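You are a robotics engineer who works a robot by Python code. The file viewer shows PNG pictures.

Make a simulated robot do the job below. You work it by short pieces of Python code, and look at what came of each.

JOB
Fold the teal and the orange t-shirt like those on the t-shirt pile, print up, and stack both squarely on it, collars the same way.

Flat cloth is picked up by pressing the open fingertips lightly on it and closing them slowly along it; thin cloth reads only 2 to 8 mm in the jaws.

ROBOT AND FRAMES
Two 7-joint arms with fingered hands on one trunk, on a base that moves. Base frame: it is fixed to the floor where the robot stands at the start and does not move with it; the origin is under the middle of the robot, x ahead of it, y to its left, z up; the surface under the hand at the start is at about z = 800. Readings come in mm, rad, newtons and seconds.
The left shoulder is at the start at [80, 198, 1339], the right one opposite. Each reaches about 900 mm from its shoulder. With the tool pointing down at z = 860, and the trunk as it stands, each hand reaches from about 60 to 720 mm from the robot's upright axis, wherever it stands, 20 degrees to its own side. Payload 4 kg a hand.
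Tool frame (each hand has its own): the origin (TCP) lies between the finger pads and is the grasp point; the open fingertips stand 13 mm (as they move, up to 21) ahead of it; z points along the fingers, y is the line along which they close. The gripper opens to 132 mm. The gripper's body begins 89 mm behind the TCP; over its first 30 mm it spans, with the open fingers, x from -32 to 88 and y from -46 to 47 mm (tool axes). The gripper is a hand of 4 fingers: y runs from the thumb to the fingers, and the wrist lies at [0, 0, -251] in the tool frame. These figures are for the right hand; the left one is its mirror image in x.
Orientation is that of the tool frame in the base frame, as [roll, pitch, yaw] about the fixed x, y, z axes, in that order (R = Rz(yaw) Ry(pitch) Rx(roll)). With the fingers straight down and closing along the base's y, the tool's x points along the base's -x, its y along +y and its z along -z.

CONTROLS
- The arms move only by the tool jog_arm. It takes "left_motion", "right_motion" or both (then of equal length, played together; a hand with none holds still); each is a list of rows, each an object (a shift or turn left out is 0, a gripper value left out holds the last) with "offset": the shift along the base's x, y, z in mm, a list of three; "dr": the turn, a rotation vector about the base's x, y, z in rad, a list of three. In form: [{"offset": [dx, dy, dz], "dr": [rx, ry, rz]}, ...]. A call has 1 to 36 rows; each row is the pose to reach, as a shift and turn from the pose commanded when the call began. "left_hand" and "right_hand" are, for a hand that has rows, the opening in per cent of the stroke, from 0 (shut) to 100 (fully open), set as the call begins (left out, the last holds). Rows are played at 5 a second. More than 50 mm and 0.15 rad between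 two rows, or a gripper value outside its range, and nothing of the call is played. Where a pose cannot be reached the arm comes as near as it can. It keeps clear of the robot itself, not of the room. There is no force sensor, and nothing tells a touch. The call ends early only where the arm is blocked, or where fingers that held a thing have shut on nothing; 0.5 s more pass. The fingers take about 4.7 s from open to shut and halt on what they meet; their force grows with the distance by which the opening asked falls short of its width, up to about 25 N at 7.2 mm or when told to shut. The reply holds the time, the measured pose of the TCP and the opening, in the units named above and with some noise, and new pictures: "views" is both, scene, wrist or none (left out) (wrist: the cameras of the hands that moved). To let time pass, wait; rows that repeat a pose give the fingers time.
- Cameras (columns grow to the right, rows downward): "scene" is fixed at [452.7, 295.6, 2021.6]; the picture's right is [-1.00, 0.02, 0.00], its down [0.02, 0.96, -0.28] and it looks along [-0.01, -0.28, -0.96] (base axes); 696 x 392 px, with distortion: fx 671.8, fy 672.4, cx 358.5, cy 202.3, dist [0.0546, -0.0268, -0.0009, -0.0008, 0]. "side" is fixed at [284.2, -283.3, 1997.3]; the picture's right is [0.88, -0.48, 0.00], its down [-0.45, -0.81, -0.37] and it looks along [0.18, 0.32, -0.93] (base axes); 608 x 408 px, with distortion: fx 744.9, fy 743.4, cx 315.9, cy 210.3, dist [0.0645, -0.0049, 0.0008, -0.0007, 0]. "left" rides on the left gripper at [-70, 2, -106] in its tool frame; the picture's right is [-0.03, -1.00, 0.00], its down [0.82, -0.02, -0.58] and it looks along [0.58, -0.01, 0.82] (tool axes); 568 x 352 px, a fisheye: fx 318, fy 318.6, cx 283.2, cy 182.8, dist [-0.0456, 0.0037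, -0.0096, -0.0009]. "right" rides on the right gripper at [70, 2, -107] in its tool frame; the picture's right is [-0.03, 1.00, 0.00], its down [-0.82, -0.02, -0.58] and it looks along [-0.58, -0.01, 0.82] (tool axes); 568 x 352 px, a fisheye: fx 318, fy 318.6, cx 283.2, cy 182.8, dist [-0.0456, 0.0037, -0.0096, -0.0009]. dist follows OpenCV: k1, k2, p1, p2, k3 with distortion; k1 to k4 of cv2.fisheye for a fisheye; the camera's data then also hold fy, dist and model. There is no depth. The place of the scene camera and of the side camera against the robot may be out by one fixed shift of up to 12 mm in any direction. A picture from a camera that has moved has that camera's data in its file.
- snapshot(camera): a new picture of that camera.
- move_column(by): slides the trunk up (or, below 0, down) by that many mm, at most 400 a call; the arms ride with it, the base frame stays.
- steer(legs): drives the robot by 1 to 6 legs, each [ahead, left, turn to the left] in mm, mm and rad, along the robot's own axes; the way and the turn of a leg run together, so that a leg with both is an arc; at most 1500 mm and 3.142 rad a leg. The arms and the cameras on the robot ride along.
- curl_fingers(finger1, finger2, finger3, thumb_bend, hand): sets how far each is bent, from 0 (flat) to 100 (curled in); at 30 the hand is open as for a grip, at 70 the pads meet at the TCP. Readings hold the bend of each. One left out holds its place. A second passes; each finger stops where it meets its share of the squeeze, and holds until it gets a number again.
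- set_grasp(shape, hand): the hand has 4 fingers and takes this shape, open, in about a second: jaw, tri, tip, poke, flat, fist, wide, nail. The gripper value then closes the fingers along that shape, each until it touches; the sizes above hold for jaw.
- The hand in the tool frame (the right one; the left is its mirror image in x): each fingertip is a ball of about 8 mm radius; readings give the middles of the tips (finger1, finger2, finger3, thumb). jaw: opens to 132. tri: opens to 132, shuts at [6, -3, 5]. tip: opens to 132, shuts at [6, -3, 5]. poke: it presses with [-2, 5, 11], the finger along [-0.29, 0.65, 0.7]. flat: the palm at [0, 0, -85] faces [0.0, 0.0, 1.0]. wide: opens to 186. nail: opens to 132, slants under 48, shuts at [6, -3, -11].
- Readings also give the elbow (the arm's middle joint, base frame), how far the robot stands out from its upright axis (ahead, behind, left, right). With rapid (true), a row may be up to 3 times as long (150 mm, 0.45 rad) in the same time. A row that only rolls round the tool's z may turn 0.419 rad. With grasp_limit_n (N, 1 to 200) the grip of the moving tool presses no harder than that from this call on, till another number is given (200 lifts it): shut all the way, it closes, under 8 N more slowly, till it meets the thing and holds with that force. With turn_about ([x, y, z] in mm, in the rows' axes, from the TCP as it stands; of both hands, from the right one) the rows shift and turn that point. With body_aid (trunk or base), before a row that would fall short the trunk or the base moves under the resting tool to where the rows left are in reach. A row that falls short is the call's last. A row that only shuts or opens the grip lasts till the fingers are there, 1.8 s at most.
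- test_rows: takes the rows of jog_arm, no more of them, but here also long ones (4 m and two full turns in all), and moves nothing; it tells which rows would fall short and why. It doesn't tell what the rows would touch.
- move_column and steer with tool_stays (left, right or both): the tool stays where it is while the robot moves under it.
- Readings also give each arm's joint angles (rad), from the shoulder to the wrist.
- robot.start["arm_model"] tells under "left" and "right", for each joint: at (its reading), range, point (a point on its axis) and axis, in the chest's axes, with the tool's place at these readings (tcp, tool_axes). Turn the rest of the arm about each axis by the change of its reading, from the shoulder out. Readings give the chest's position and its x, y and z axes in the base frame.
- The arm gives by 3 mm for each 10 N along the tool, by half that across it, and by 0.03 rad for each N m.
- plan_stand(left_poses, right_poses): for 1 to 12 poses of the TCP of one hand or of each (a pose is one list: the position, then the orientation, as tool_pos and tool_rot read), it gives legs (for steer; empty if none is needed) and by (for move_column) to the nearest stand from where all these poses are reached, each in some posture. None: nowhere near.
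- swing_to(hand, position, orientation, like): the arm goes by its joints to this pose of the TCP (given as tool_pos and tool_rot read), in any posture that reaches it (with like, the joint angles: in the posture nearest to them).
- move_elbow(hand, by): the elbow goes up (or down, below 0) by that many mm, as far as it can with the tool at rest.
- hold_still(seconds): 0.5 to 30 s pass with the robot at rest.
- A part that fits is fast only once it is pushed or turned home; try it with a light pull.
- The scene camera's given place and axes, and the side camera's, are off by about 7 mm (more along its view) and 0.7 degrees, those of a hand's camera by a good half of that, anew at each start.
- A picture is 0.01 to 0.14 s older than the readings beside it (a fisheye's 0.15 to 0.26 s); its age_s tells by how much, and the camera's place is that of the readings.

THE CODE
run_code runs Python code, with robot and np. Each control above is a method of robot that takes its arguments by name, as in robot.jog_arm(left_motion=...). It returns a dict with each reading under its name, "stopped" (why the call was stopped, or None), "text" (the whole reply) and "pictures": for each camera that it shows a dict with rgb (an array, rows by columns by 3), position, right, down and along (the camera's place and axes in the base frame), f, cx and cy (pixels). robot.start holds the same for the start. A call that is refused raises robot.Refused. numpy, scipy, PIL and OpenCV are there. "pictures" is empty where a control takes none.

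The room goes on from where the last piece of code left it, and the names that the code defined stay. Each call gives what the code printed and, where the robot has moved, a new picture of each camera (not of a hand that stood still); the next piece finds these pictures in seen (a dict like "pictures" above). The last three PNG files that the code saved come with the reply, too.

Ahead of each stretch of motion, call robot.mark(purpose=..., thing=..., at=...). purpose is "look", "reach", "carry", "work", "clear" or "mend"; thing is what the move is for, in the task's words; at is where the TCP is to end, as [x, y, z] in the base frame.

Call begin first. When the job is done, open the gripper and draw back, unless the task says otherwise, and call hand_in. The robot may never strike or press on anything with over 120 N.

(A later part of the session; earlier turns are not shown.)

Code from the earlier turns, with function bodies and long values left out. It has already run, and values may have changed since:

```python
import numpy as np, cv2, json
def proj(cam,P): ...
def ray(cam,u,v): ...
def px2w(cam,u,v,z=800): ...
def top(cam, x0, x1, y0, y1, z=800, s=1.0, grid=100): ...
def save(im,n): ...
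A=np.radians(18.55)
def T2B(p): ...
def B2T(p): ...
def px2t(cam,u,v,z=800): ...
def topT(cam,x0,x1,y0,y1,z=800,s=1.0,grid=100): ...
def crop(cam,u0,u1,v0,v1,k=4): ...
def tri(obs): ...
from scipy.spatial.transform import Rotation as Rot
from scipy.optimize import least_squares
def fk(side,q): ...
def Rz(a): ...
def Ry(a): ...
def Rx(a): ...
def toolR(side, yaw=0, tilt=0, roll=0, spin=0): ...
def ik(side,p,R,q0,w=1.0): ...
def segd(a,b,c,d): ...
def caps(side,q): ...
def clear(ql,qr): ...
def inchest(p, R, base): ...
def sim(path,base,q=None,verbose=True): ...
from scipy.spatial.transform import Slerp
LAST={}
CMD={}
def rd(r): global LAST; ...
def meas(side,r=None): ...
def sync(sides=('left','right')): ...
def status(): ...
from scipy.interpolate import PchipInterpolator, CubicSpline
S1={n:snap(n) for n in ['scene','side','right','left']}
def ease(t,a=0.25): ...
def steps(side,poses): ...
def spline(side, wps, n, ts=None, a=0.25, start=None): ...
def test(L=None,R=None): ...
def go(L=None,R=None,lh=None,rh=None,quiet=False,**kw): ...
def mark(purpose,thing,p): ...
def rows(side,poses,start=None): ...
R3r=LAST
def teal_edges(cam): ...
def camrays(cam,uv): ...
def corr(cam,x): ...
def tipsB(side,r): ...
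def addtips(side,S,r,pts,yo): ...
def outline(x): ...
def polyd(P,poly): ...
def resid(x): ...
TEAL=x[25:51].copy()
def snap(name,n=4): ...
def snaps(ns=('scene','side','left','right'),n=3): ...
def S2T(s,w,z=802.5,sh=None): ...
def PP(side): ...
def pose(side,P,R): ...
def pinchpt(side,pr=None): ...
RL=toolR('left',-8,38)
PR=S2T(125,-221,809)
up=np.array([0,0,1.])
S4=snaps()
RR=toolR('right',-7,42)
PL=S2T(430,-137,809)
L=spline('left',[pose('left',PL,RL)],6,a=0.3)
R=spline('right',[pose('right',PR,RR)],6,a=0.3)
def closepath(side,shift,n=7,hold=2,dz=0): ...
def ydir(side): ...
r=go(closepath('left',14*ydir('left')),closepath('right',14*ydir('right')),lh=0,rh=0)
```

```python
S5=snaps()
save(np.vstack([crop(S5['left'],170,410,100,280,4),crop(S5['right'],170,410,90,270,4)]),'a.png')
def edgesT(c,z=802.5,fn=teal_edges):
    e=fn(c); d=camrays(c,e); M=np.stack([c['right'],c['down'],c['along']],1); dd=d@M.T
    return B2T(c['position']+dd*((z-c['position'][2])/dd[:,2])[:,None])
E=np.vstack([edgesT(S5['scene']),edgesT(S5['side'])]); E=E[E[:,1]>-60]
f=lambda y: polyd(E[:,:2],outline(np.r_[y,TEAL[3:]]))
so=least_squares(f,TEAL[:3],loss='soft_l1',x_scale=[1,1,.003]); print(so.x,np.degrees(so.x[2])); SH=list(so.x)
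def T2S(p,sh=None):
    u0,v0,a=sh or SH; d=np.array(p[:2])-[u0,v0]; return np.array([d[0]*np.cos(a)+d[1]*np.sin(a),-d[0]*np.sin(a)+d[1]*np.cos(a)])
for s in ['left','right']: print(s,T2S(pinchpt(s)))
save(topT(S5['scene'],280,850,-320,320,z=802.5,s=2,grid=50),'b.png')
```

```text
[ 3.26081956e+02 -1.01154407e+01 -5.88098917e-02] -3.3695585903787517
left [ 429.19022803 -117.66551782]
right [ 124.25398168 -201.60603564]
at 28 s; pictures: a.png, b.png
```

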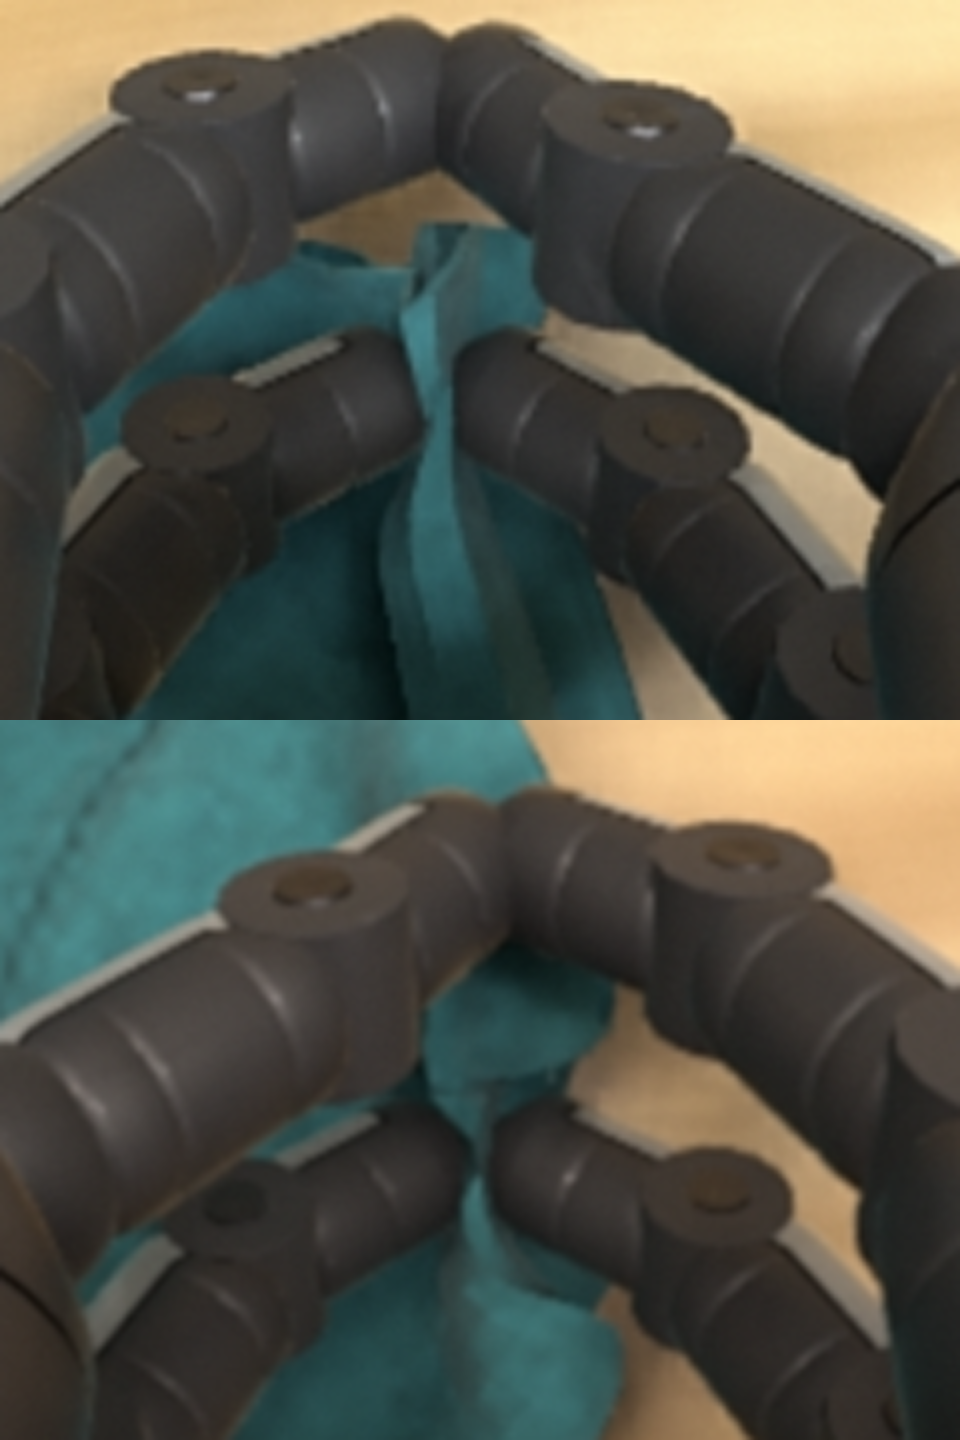

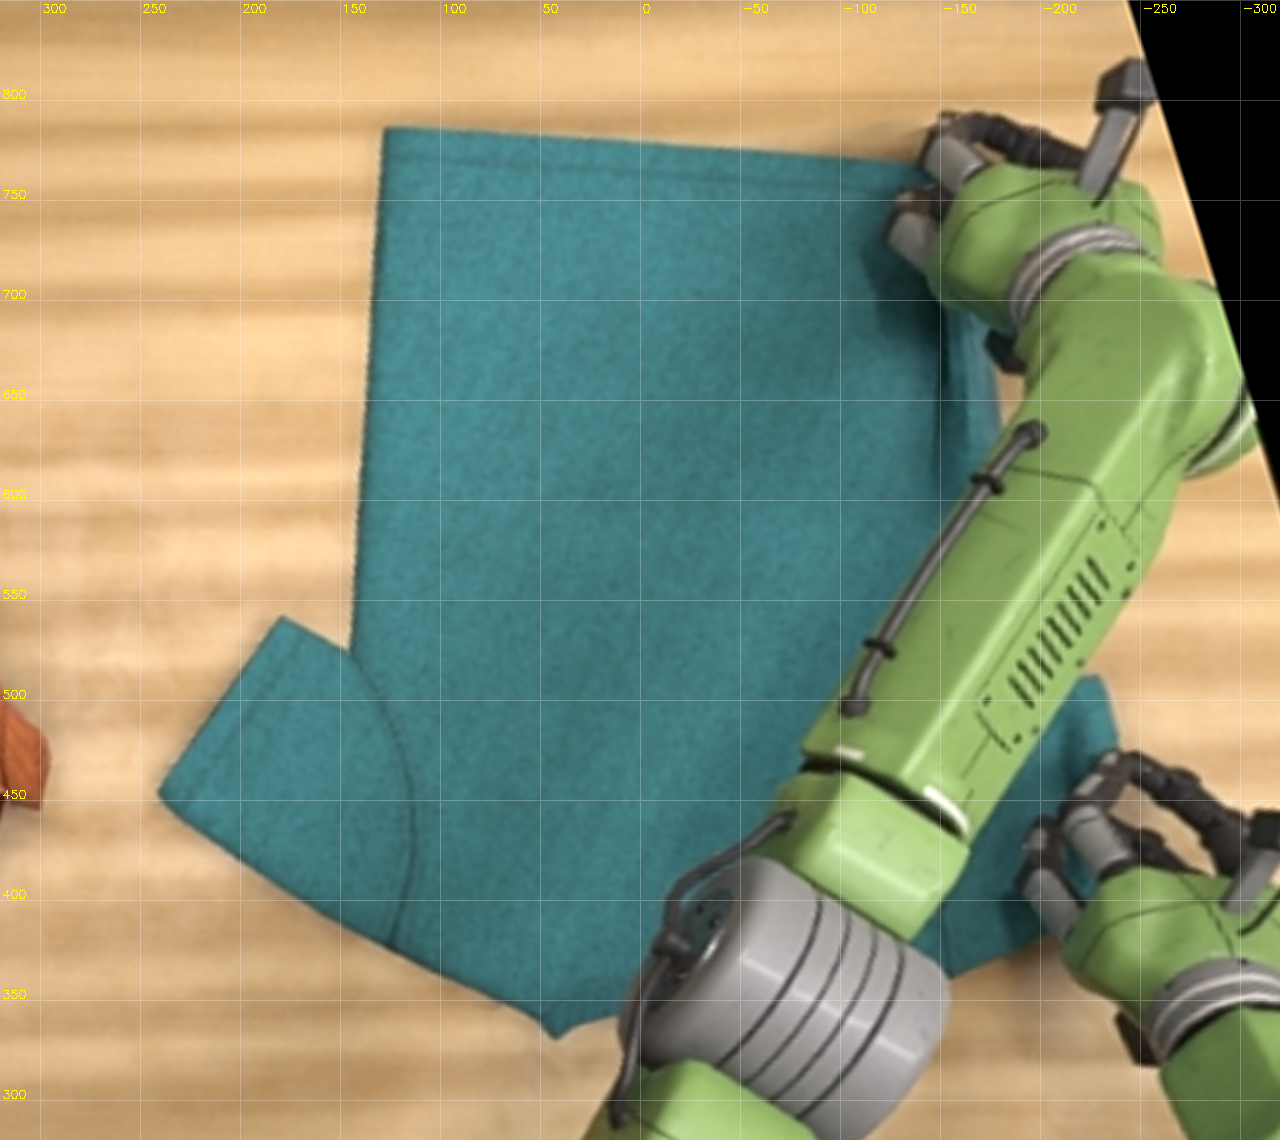

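```python
def foldpath(side,P1,R1,n,k=0.8,a=0.2,hmax=None,pw=1.25):
    P0=pinchpt(side,CMD[side]); R0=CMD[side][1]; P1=np.array(P1,float)
    r=np.linalg.norm((P1-P0)[:2])/2; H=hmax or k*r
    sl=Slerp([0,1],Rot.from_matrix([R0,R1])); out=[]
    for t in np.clip(ease(np.arange(1,n+1)/n,a),0,1):
        x=2*t-1; e=0.25
        h=H*(np.sqrt(1+e*e)-np.sqrt(x*x+e*e))/(np.sqrt(1+e*e)-e)
        out.append(pose(side,P0+(P1-P0)*t+up*h,sl(t).as_matrix()))
    return out
def curbase():
    b=LAST['robot x, y, heading']; t=B2T(np.array([b[0],b[1],0.])); return (t[0],t[1],np.degrees(b[2]+A),LAST['chest position'][2])
def curq(): return {s:np.array(LAST[s+'_joint angles']) for s in ['left','right']}
L=foldpath('left',S2T(429,-44,817),toolR('left',-3,38),18,hmax=26)
for yaw,roll in [(-3,0),(0,12),(5,18)]:
    R=foldpath('right',S2T(124,38,820),toolR('right',yaw,44,roll),18,hmax=88)
    print(yaw,roll); test(L,R)
    sim([{'left':l,'right':r_} for l,r_ in list(zip(L,R))[5::4]],curbase(),curq())
```

```text
-3 0
right hand would fall short: row 13, 14, 15, 16 (row 13: the arm would meet the other arm; short by 21.0 mm and 0.0 rad; the last pose is in reach with the trunk moved by 100.0 mm; with body_aid the robot looks for a place from which the rows are in reach)
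l e=0,0.00 q=[-0.52  0.9   0.38  0.39  2.5   1.26 -1.44] el=[ 342.   42. 1047.] | r e=0,0.00 q=[-0.32 -0.9   1.24  1.91  2.27  1.87 -1.85] el=[  34. -211.  912.] |  clr 51
l e=0,0.00 q=[-0.49  0.83  0.47  0.43  2.49  1.32 -1.48] el=[ 339.   52. 1040.] | r e=0,0.00 q=[-0.57 -0.82  1.35  1.76  2.05  2.02 -1.78] el=[  70. -201.  923.] |  clr 2
l e=0,0.00 q=[-0.47  0.77  0.5   0.46  2.49  1.32 -1.48] el=[ 336.   62. 1027.] | r e=0,0.00 q=[-0.76 -0.67  1.22  1.62  2.    1.92 -1.55] el=[  85. -189.  908.] |  clr -46
l e=0,0.00 q=[-0.45  0.74  0.51  0.47  2.49  1.32 -1.48] el=[ 335.   68. 1020.] | r e=0,0.00 q=[-0.84 -0.58  1.14  1.52  1.99  1.86 -1.43] el=[  93. -178.  900.] |  clr -76
0 12
every row is in reach
l e=0,0.00 q=[-0.52  0.9   0.38  0.39  2.5   1.26 -1.44] el=[ 342.   42. 1047.] | r e=0,0.00 q=[-0.26 -0.9   1.21  1.94  2.38  1.85 -1.86] el=[  30. -209.  911.] |  clr 59
l e=0,0.00 q=[-0.49  0.83  0.47  0.43  2.49  1.32 -1.48] el=[ 339.   52. 1040.] | r e=0,0.00 q=[-0.47 -0.83  1.3   1.85  2.25  1.95 -1.76] el=[  60. -205.  916.] |  clr 17
l e=0,0.00 q=[-0.47  0.77  0.5   0.46  2.49  1.32 -1.48] el=[ 336.   62. 1027.] | r e=0,0.00 q=[-0.64 -0.72  1.14  1.77  2.28  1.77 -1.5 ] el=[  66. -204.  898.] |  clr -12
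l e=0,0.00 q=[-0.45  0.74  0.51  0.47  2.49  1.32 -1.48] el=[ 335.   68. 1020.] | r e=0,0.00 q=[-0.72 -0.65  1.04  1.71  2.3   1.66 -1.35] el=[  72. -201.  888.] |  clr -31
5 18
every row is in reach
l e=0,0.00 q=[-0.52  0.9   0.38  0.39  2.5   1.26 -1.44] el=[ 342.   42. 1047.] | r e=0,0.00 q=[-0.21 -0.9   1.21  1.95  2.46  1.84 -1.9 ] el=[  28. -207.  910.] |  clr 63
l e=0,0.00 q=[-0.49  0.83  0.47  0.43  2.49  1.32 -1.48] el=[ 339.   52. 1040.] | r e=0,0.00 q=[-0.38 -0.83  1.27  1.89  2.4   1.91 -1.8 ] el=[  55. -206.  913.] |  clr 24
l e=0,0.00 q=[-0.47  0.77  0.5   0.46  2.49  1.32 -1.48] el=[ 336.   62. 1027.] | r e=0,0.00 q=[-0.53 -0.74  1.09  1.84  2.49  1.69 -1.55] el=[  55. -209.  895.] |  clr -1
l e=0,0.00 q=[-0.45  0.74  0.51  0.47  2.49  1.32 -1.48] el=[ 335.   68. 1020.] | r e=0,0.00 q=[-0.6  -0.68  0.99  1.79  2.55  1.54 -1.42] el=[  58. -210.  884.] |  clr -2
at 32 s; pictures: scene, side
```

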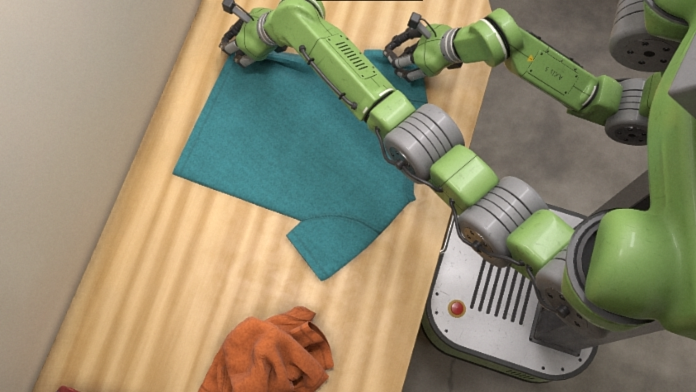

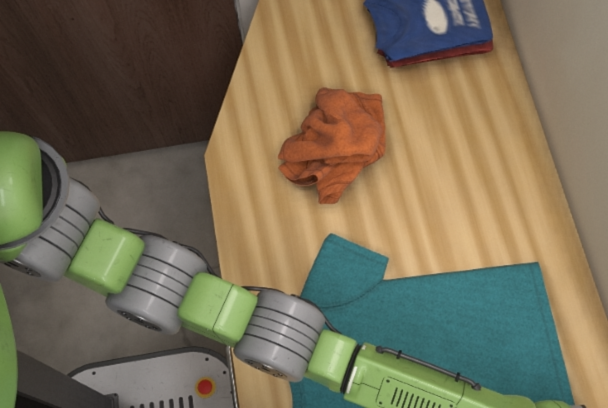

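```python
mark('work','teal t-shirt',R[-1][0])
r=go(L,R)
S6=snaps(n=2)
save(topT(S6['scene'],280,850,-320,320,z=802.5,s=2,grid=50),'b.png')
```

```text
t 38.1 stopped None base [-1.0, 0.7, -0.342] chest [2.0, -1.5, 1163.3]
left [762.6 -79.6 832.6] err [-0.2  0.2  0.6] rot err [-0.003  0.001 -0.002] gap 0.0 bend [70.0, 69.0, 70.0, 70.0] q [-0.45  0.7   0.54  0.5   2.49  1.34 -1.49] elbow [ 333.   70. 1016.]
right [461.9  16.3 835.1] err [-0.1 -0.1 -0.2] rot err [-0.001 -0.     0.001] gap 0.0 bend [70.0, 70.0, 69.0, 70.0] q [-0.61 -0.66  0.95  1.83  2.53  1.56 -1.42] elbow [  59. -210.  880.]
at 44 s; pictures: scene, right, left, side, b.png
```

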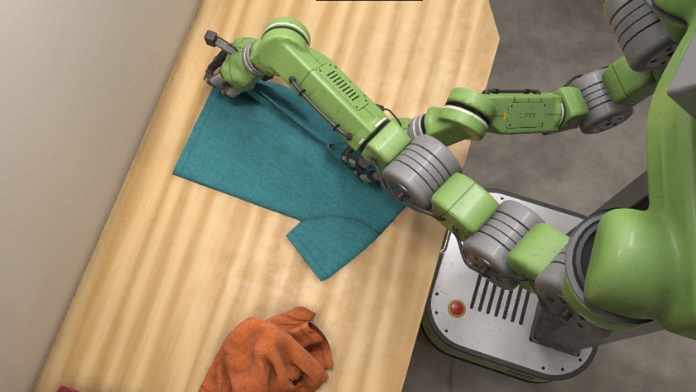

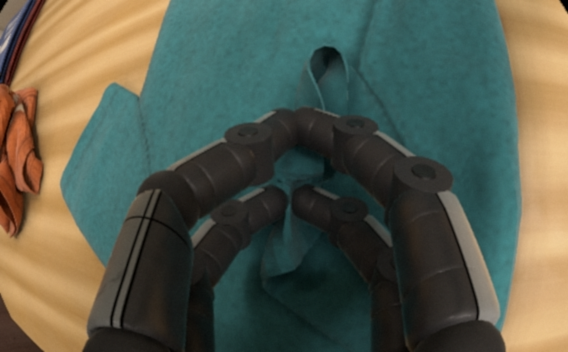

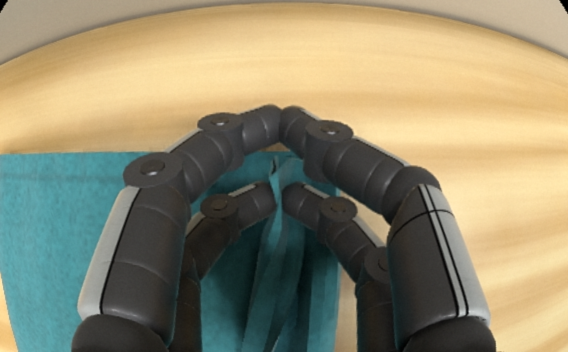

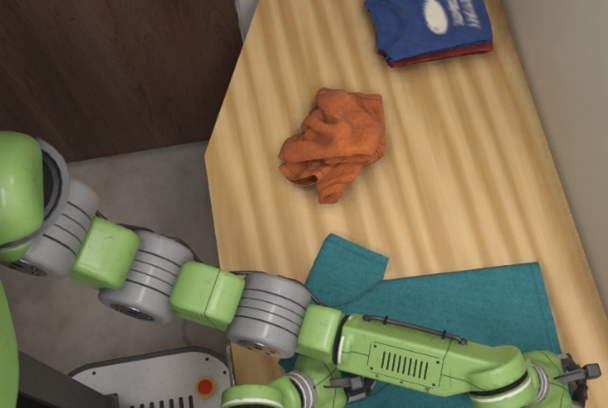

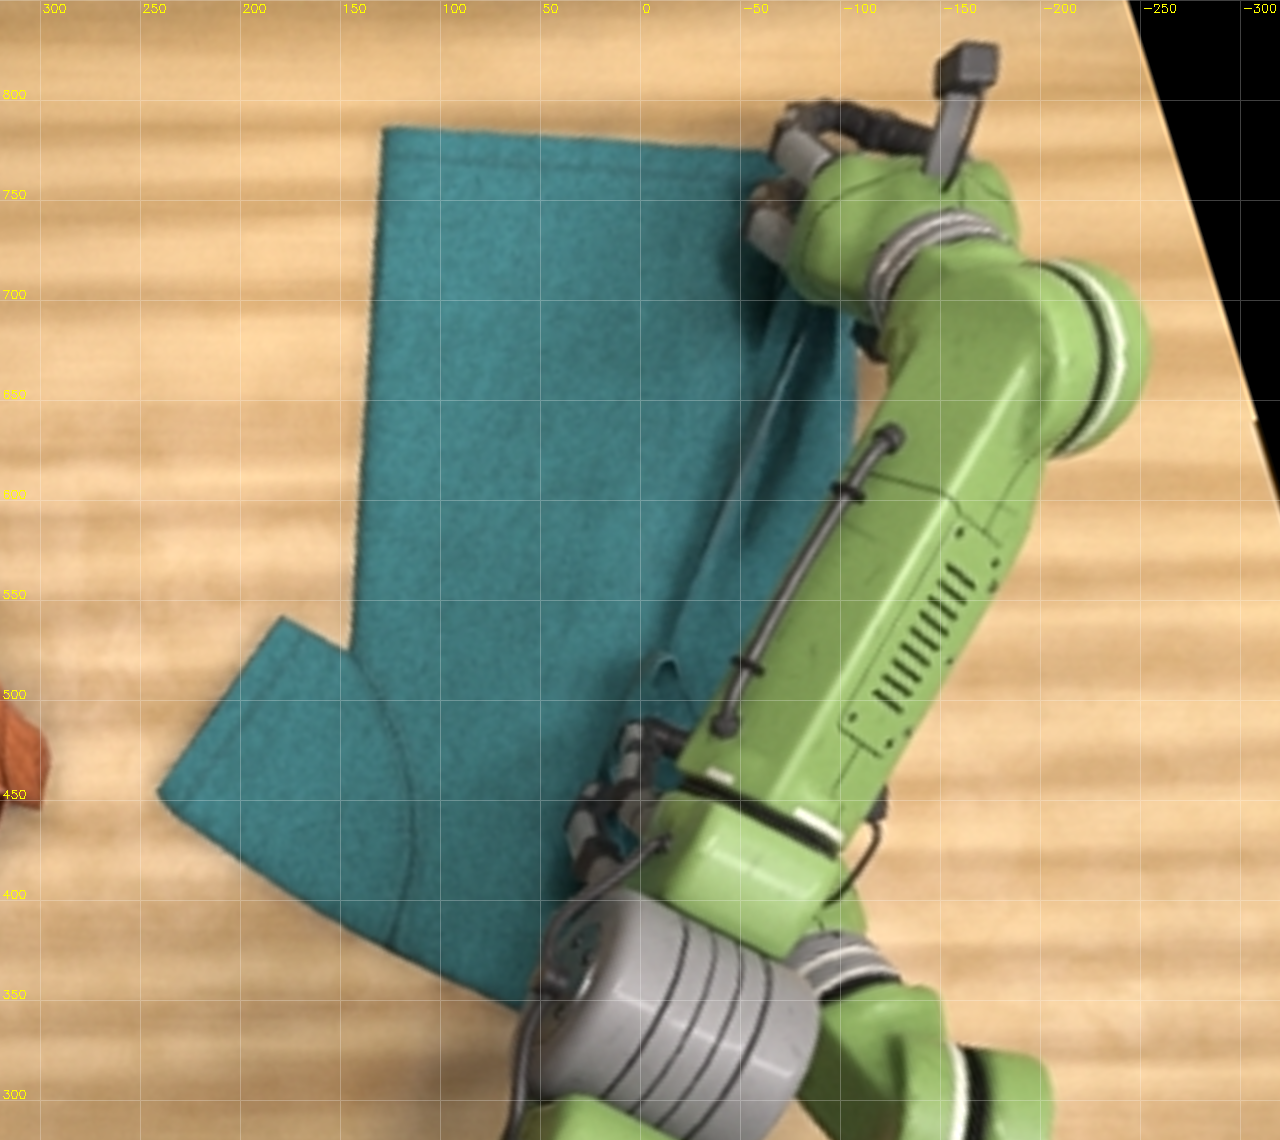

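```python
for n in ['left','right','scene']:
    E=np.array([T2S(p) for p in edgesT(S6[n],805)]); E=E[E[:,1]<-40]
    print(n,[(s0,round(float(np.median(E[(E[:,0]>s0)&(E[:,0]<s0+40),1])))) for s0 in range(0,440,40) if ((E[:,0]>s0)&(E[:,0]<s0+40)).sum()>1])
save(np.vstack([crop(S6['left'],140,440,110,350,3),crop(S6['right'],140,440,20,350,3)]),'a.png')
```

```text
left [(320, -74), (360, -74)]
right [(80, -74), (120, -74), (160, -74), (200, -74), (240, -75)]
scene [(320, -77)]
at 44 s; pictures: a.png
```

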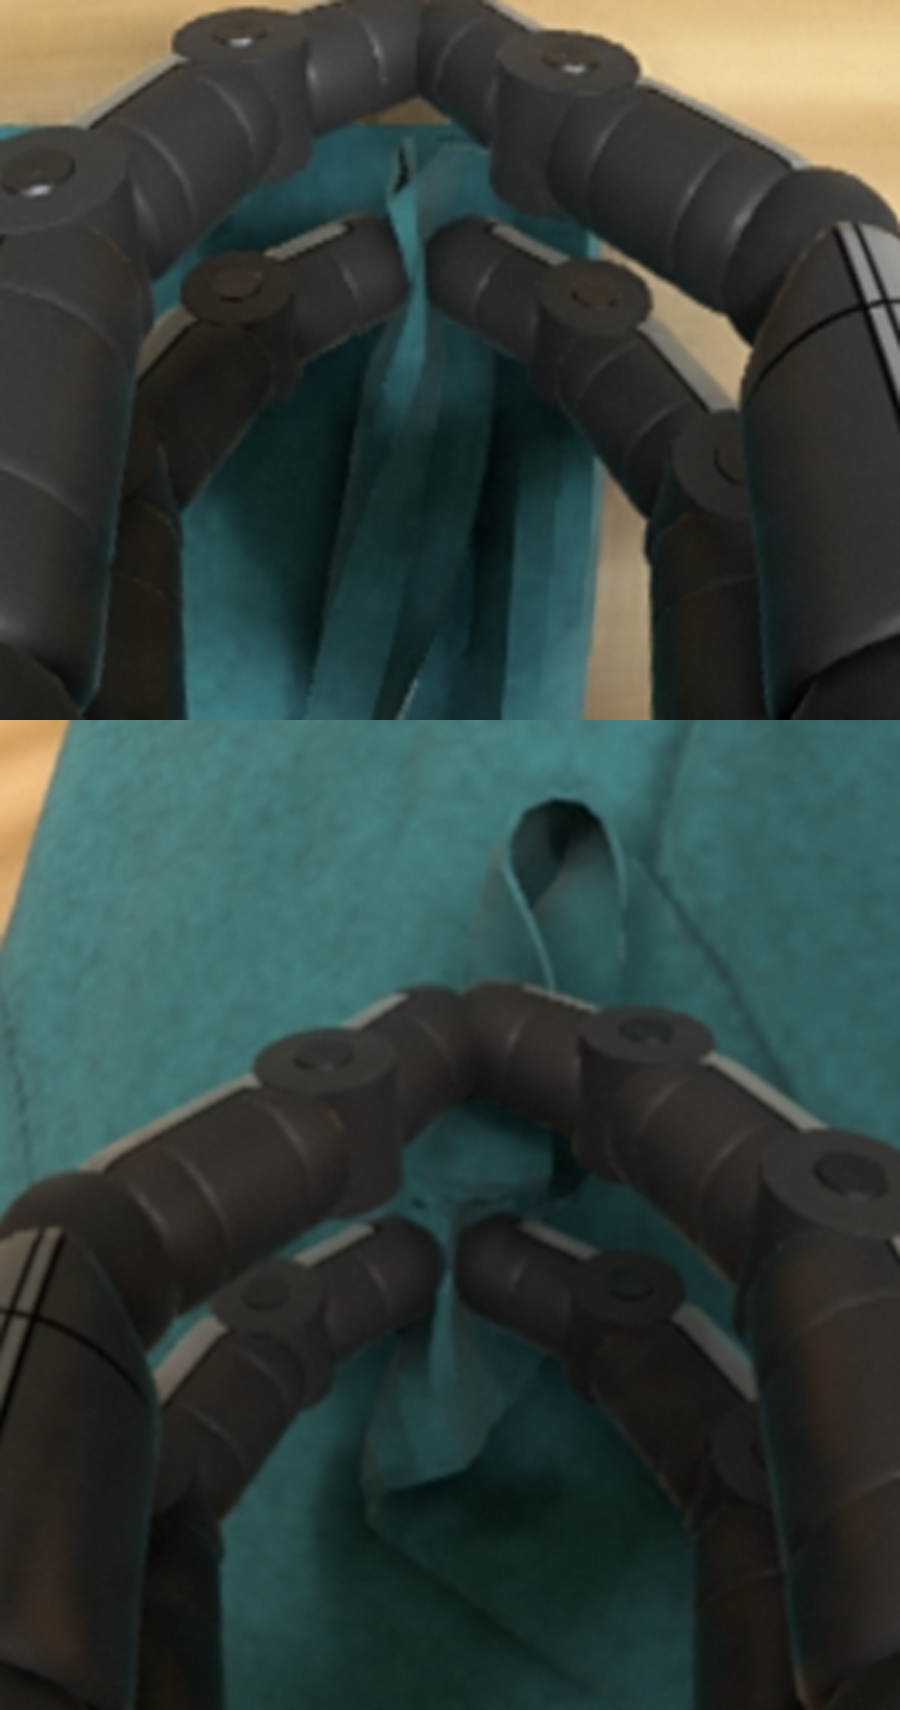

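```python
def timed(side,keys,n):
    # keys: list of (row,(p,R)); row 0 is the commanded pose; shape-preserving and at rest at both ends
    ks=[(0,CMD[side])]+list(keys); t=np.array([k[0] for k in ks],float); P=np.array([k[1][0] for k in ks],float)
    Rs=Rot.from_matrix(np.array([k[1][1] for k in ks]))
    te=np.r_[-1,t,t[-1]+1]; f=PchipInterpolator(te,np.vstack([P[0],P,P[-1]]))
    cum=np.r_[0,np.cumsum((Rs[1:]*Rs[:-1].inv()).magnitude()+1e-6)]; g=PchipInterpolator(te,np.r_[cum[0],cum,cum[-1]])
    tt=np.minimum(np.arange(1,n+1),t[-1])
    return list(zip(f(tt),Slerp(cum,Rs)(np.clip(g(tt),0,cum[-1])).as_matrix()))
def sh(side,d,R=None): return (CMD[side][0]+np.array(d,float),CMD[side][1] if R is None else R)
RLn=toolR('left',4,42); RRf=toolR('right',6,38)
L=timed('left',[(4,sh('left',[0,2,1])),(8,sh('left',[-10,25,55])),(15,([610,140,905],toolR('left',0,40))),(22,pose('left',S2T(122,221,865),RLn))],28)
R=timed('right',[(4,sh('right',[0,0,1])),(8,sh('right',[0,-12,48])),(13,([490,-25,895],toolR('right',3,42,10))),(21,([660,35,900],toolR('right',6,40))),(28,pose('right',S2T(425,137,865),RRf))],28)
print(steps('left',L),steps('right',R)); test(L,R)
sim([{'left':l,'right':r_} for l,r_ in list(zip(L,R))[3::3]],curbase(),curq());
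```

```text
(np.float64(43.512936782946845), 0.014839700400448191) (np.float64(27.337223544435723), 0.038318681401925944)
every row is in reach
l e=0,0.00 q=[-0.45  0.73  0.51  0.48  2.49  1.32 -1.48] el=[ 334.   69. 1020.] | r e=0,0.00 q=[-0.6  -0.65  0.95  1.82  2.54  1.56 -1.43] el=[  60. -208.  880.] |  clr -1
l e=0,0.00 q=[-0.43  0.66  0.66  0.52  2.46  1.46 -1.59] el=[ 329.   77. 1025.] | r e=0,0.00 q=[-0.58 -0.67  1.05  1.84  2.51  1.69 -1.52] el=[  68. -202.  889.] |  clr 1
l e=0,0.00 q=[-0.37  0.41  0.9   0.69  2.44  1.63 -1.74] el=[ 302.  106. 1000.] | r e=0,0.00 q=[-0.53 -0.67  1.12  1.82  2.48  1.78 -1.62] el=[  76. -198.  896.] |  clr 23
l e=0,0.00 q=[-0.22 -0.06  1.18  1.05  2.43  1.81 -1.96] el=[234. 159. 955.] | r e=0,0.00 q=[-0.51 -0.61  1.2   1.69  2.37  1.88 -1.73] el=[  99. -185.  907.] |  clr 70
l e=0,0.00 q=[-0.11 -0.4   1.29  1.37  2.45  1.89 -2.07] el=[168. 185. 930.] | r e=0,0.00 q=[-0.49 -0.39  1.2   1.45  2.34  1.9  -1.81] el=[ 148. -160.  919.] |  clr 56
l e=0,0.00 q=[-0.04 -0.72  1.26  1.73  2.47  1.88 -2.09] el=[ 88. 196. 911.] | r e=0,0.00 q=[-0.49 -0.03  1.08  1.15  2.34  1.84 -1.83] el=[ 215. -127.  943.] |  clr 72
l e=0,0.00 q=[-0.   -0.87  1.19  1.91  2.51  1.82 -2.07] el=[ 41. 197. 907.] | r e=0,0.00 q=[-0.49  0.29  0.89  0.9   2.38  1.73 -1.78] el=[ 268. -100.  973.] |  clr 111
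l e=0,0.00 q=[-0.   -0.87  1.19  1.91  2.51  1.82 -2.07] el=[ 41. 197. 907.] | r e=0,0.00 q=[-0.5   0.67  0.6   0.65  2.46  1.53 -1.65] el=[ 318.  -72. 1016.] |  clr 113
l e=0,0.00 q=[-0.   -0.87  1.19  1.91  2.51  1.82 -2.07] el=[ 41. 197. 907.] | r e=0,0.00 q=[-0.5   0.93  0.36  0.49  2.5   1.37 -1.55] el=[ 345.  -56. 1051.] |  clr 117
at 47 s; pictures: scene, side
```

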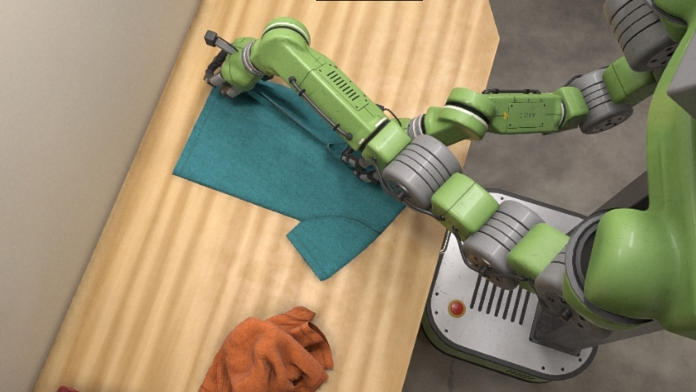

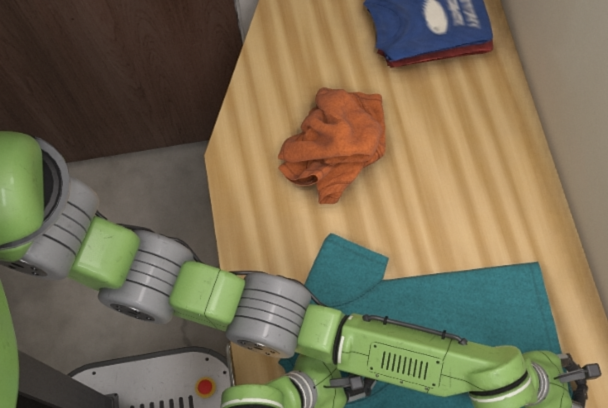

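```python
mark('clear','teal t-shirt',R[8][0])
r=go(L[:9],R[:9],lh=29,rh=29)
```

```text
t 51.2 stopped None base [-1.0, 0.7, -0.342] chest [2.2, -1.3, 1163.3]
left [744.7 -38.9 891.7] err [0.3 0.2 0.3] rot err [-0.003  0.002 -0.004] gap 38.6 bend [58.0, 58.0, 58.0, 58.0] q [-0.4   0.52  0.81  0.61  2.45  1.57 -1.68] elbow [ 316.   91. 1013.]
right [463.2  -1.5 887.3] err [-0.4 -0.4  0.4] rot err [-0.001 -0.002  0.003] gap 38.4 bend [59.0, 58.0, 59.0, 58.0] q [-0.56 -0.68  1.09  1.86  2.49  1.75 -1.57] elbow [  71. -202.  893.]
at 51 s; pictures: scene, right, left, side
```

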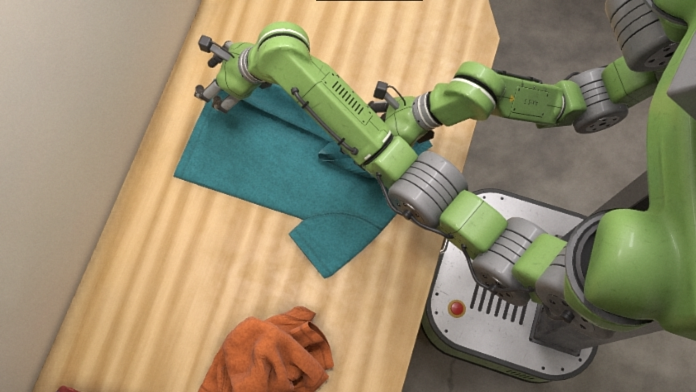

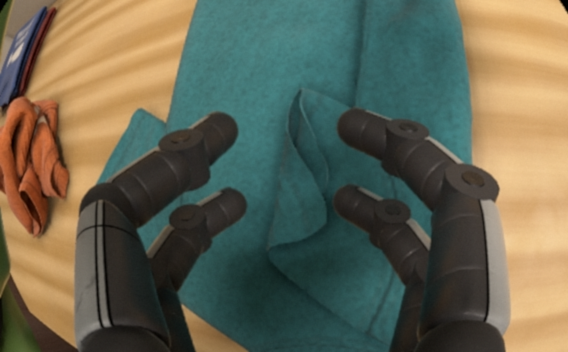

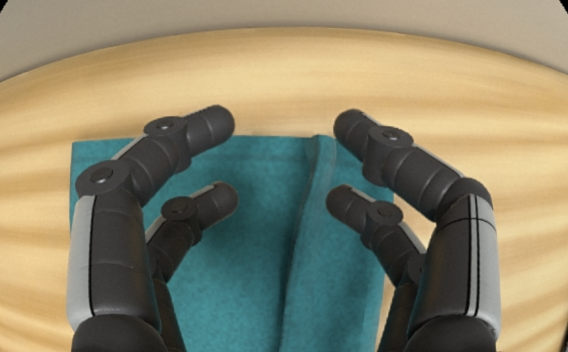

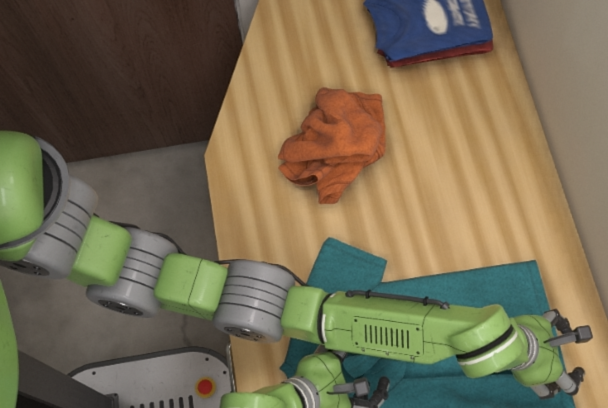

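```python
mark('reach','teal t-shirt',L[-1][0])
r=go(L[9:],R[9:])
S7=snaps(n=3)
save(np.hstack([topT(S7['scene'],280,850,-200,300,z=802.5,s=1.6,grid=50),topT(S7['side'],280,850,-200,300,z=802.5,s=1.6,grid=50)]),'b.png')
```

```text
t 56.2 stopped None base [-1.0, 0.7, -0.342] chest [2.7, 0.2, 1162.6]
left [471.3 203.8 881.4] err [ 0.5 -0.2  0.6] rot err [ 0.001 -0.004 -0.005] gap 38.8 bend [58.0, 58.0, 58.0, 58.0] q [ 0.   -0.99  1.31  1.87  2.55  1.74 -2.04] elbow [ 31. 197. 922.]
right [769.4 102.2 879.4] err [-0.1 -0.7 -0.6] rot err [-0.001  0.001  0.007] gap 38.4 bend [59.0, 58.0, 59.0, 58.0] q [-0.51  0.89  0.41  0.5   2.5   1.39 -1.57] elbow [ 343.  -58. 1047.]
at 56 s; pictures: scene, right, left, side, b.png
```

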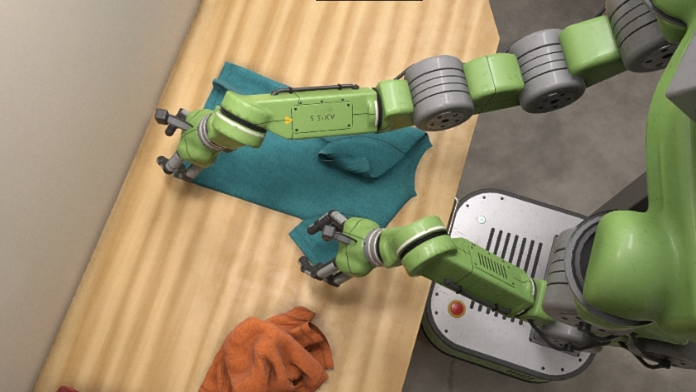

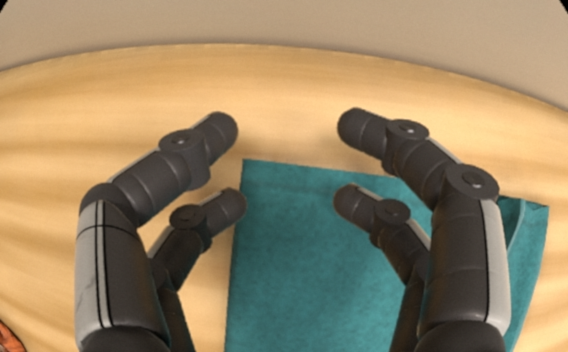

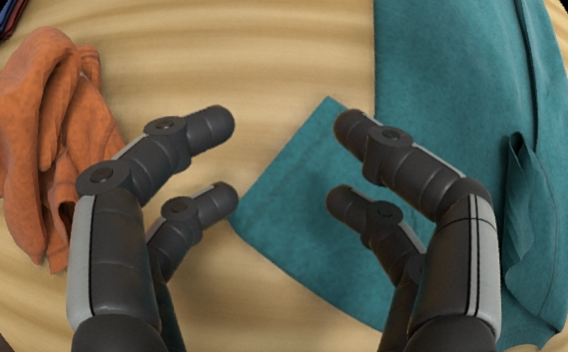

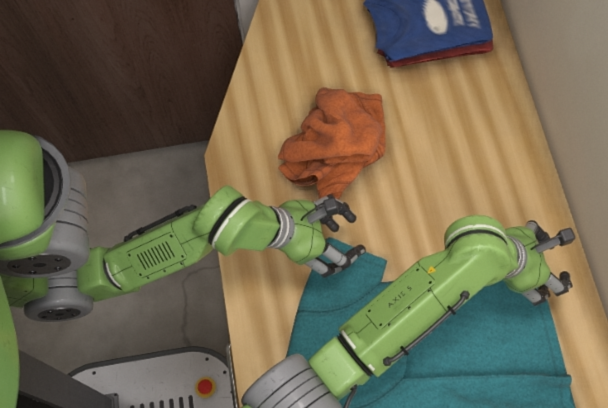

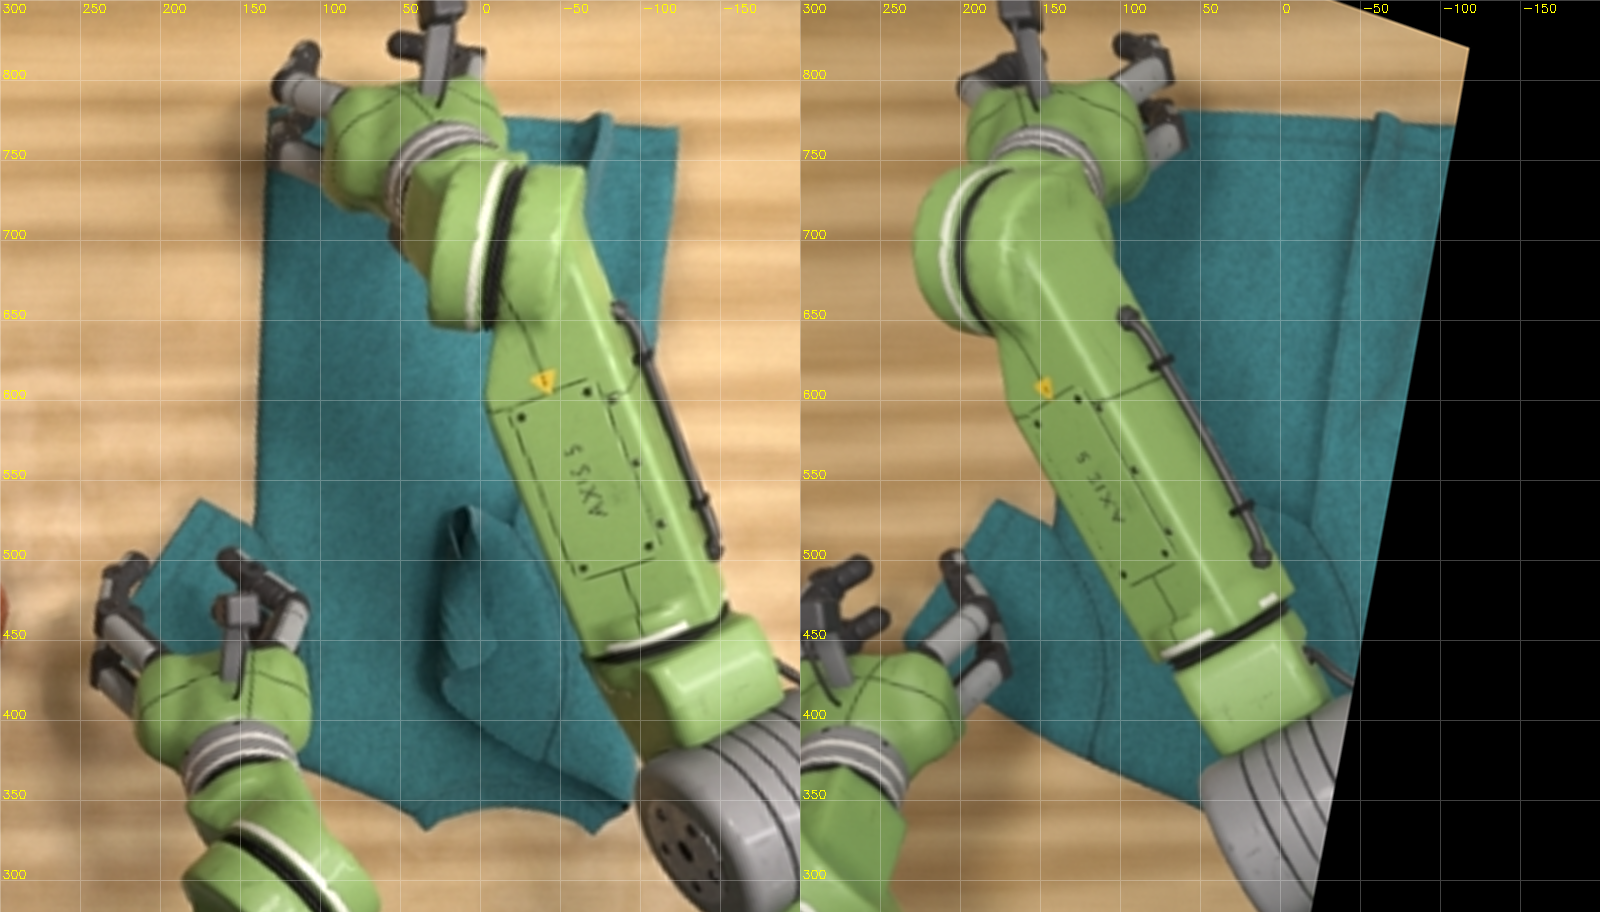

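```python
E=np.vstack([edgesT(S7[n]) for n in ['scene','side','left','right']]); E0=E.copy(); E=E[E[:,1]>-60]
f=lambda y: polyd(E[:,:2],outline(np.r_[y,TEAL[3:]]))
so=least_squares(f,SH,loss='soft_l1',x_scale=[1,1,.003]); print(so.x,np.degrees(so.x[2]),np.median(np.abs(so.fun))); SH=list(so.x)
E=np.array([T2S(p) for p in E0]); E=E[E[:,1]<-60]
print([(s0,round(float(np.median(E[(E[:,0]>s0)&(E[:,0]<s0+40),1])))) for s0 in range(0,440,40) if ((E[:,0]>s0)&(E[:,0]<s0+40)).sum()>1])
PL=S2T(126,222,809); PR=S2T(430,138,809)
L=spline('left',[pose('left',PL+18*up,RLn),pose('left',PL,RLn)],8,ts=[0,.55,1])
R=spline('right',[pose('right',PR+18*up,RRf),pose('right',PR,RRf)],8,ts=[0,.55,1])
test(L,R); print(PL,PR)
r=go(L,R)
for s in ['left','right']: print(s,B2T(tipsB(s,r)).round(1).tolist())
```

```text
[ 3.27496607e+02 -1.84102508e+01 -3.31566201e-02] -1.8997343959998059 1.150769913012168
[(0, -66), (280, -90), (320, -91), (360, -94), (400, -98)]
every row is in reach
[460.78677459 199.29076255 809.        ] [761.83504115 105.25916574 809.        ]
t 58.3 stopped None base [-1.0, 0.7, -0.342] chest [1.8, 0.4, 1159.2]
left [470.5 199.5 826.6] err [-0.3 -0.5  1.8] rot err [ 0.002 -0.005 -0.007] gap 38.8 bend [58.0, 58.0, 58.0, 58.0] q [-0.02 -0.93  1.11  1.88  2.6   1.58 -1.95] elbow [ 15. 198. 900.]
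right [773.1 106.2 825.6] err [ 0.2 -0.3  1.6] rot err [-0.003 -0.002  0.006] gap 38.4 bend [59.0, 58.0, 59.0, 58.0] q [-0.51  0.94  0.31  0.38  2.54  1.2  -1.45] elbow [ 347.  -56. 1042.]
left [[485.5, 228.2, 834.4], [458.4, 226.1, 810.3], [461.9, 172.5, 811.2], [488.0, 173.3, 834.7]]
right [[792.9, 81.2, 832.9], [764.6, 78.0, 810.5], [758.8, 131.4, 810.4], [787.1, 134.5, 832.7]]
at 58 s; pictures: scene, right, left, side
```

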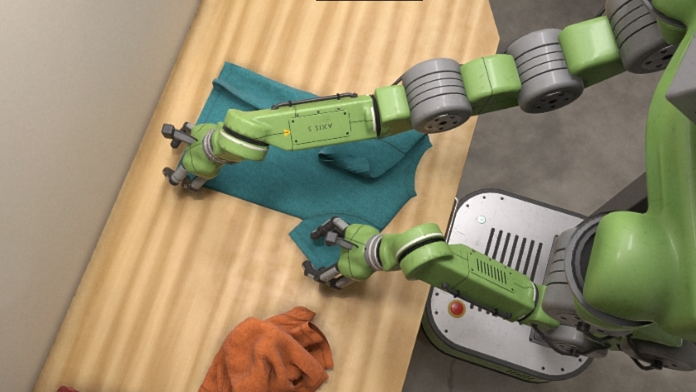

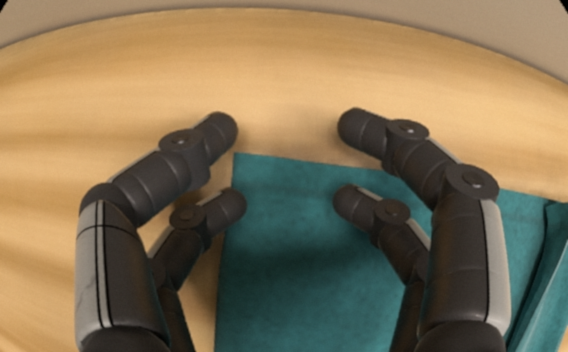

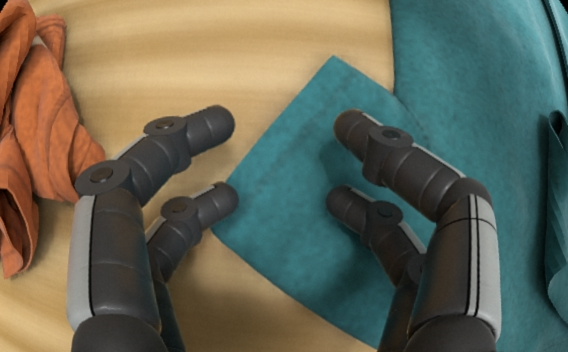

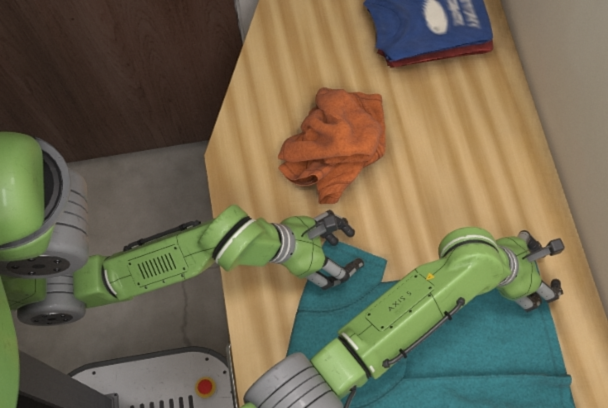

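```python
r=go(closepath('left',-16*ydir('left')),closepath('right',-16*ydir('right')),lh=0,rh=0)
S8=snaps(n=1)
E=np.vstack([edgesT(S8[n]) for n in ['scene']]); E=E[(E[:,0]<375)&(E[:,1]>-75)]
save(np.vstack([crop(S8['left'],170,410,100,280,3),crop(S8['right'],170,410,90,270,3)]),'a.png')
save(topT(S8['scene'],280,850,-200,300,z=802.5,s=1.6,grid=50),'b.png')
for s in ['left','right']: print(s,T2S(pinchpt(s)),r[s+'_fingertips'])
```

```text
t 60.6 stopped None base [-1.0, 0.7, -0.342] chest [1.0, 0.3, 1159.1]
left [471.5 183.6 827.6] err [-0.4 -0.4  2.8] rot err [ 0.003 -0.007 -0.005] gap 0.0 bend [70.0, 68.0, 70.0, 70.0] q [-0.09 -0.92  1.11  1.88  2.55  1.6  -1.89] elbow [ 18. 203. 900.]
right [774.2  90.2 827. ] err [-0.3 -0.3  3. ] rot err [-0.001 -0.002  0.005] gap 0.0 bend [69.0, 70.0, 67.0, 70.0] q [-0.48  0.88  0.37  0.41  2.55  1.22 -1.5 ] elbow [ 345.  -65. 1034.]
left [127.32442749 205.77768668] [[-17.7, 5.8, 7.0], [17.5, 10.6, 5.7], [18.0, -6.3, 7.0], [-17.1, -4.0, 6.4]]
right [431.92467556 121.75668147] [[17.8, 7.1, 8.2], [-17.8, 6.7, 7.0], [-17.6, -11.1, 7.0], [17.1, -3.4, 7.2]]
at 64 s; pictures: scene, right, left, side, a.png, b.png
```

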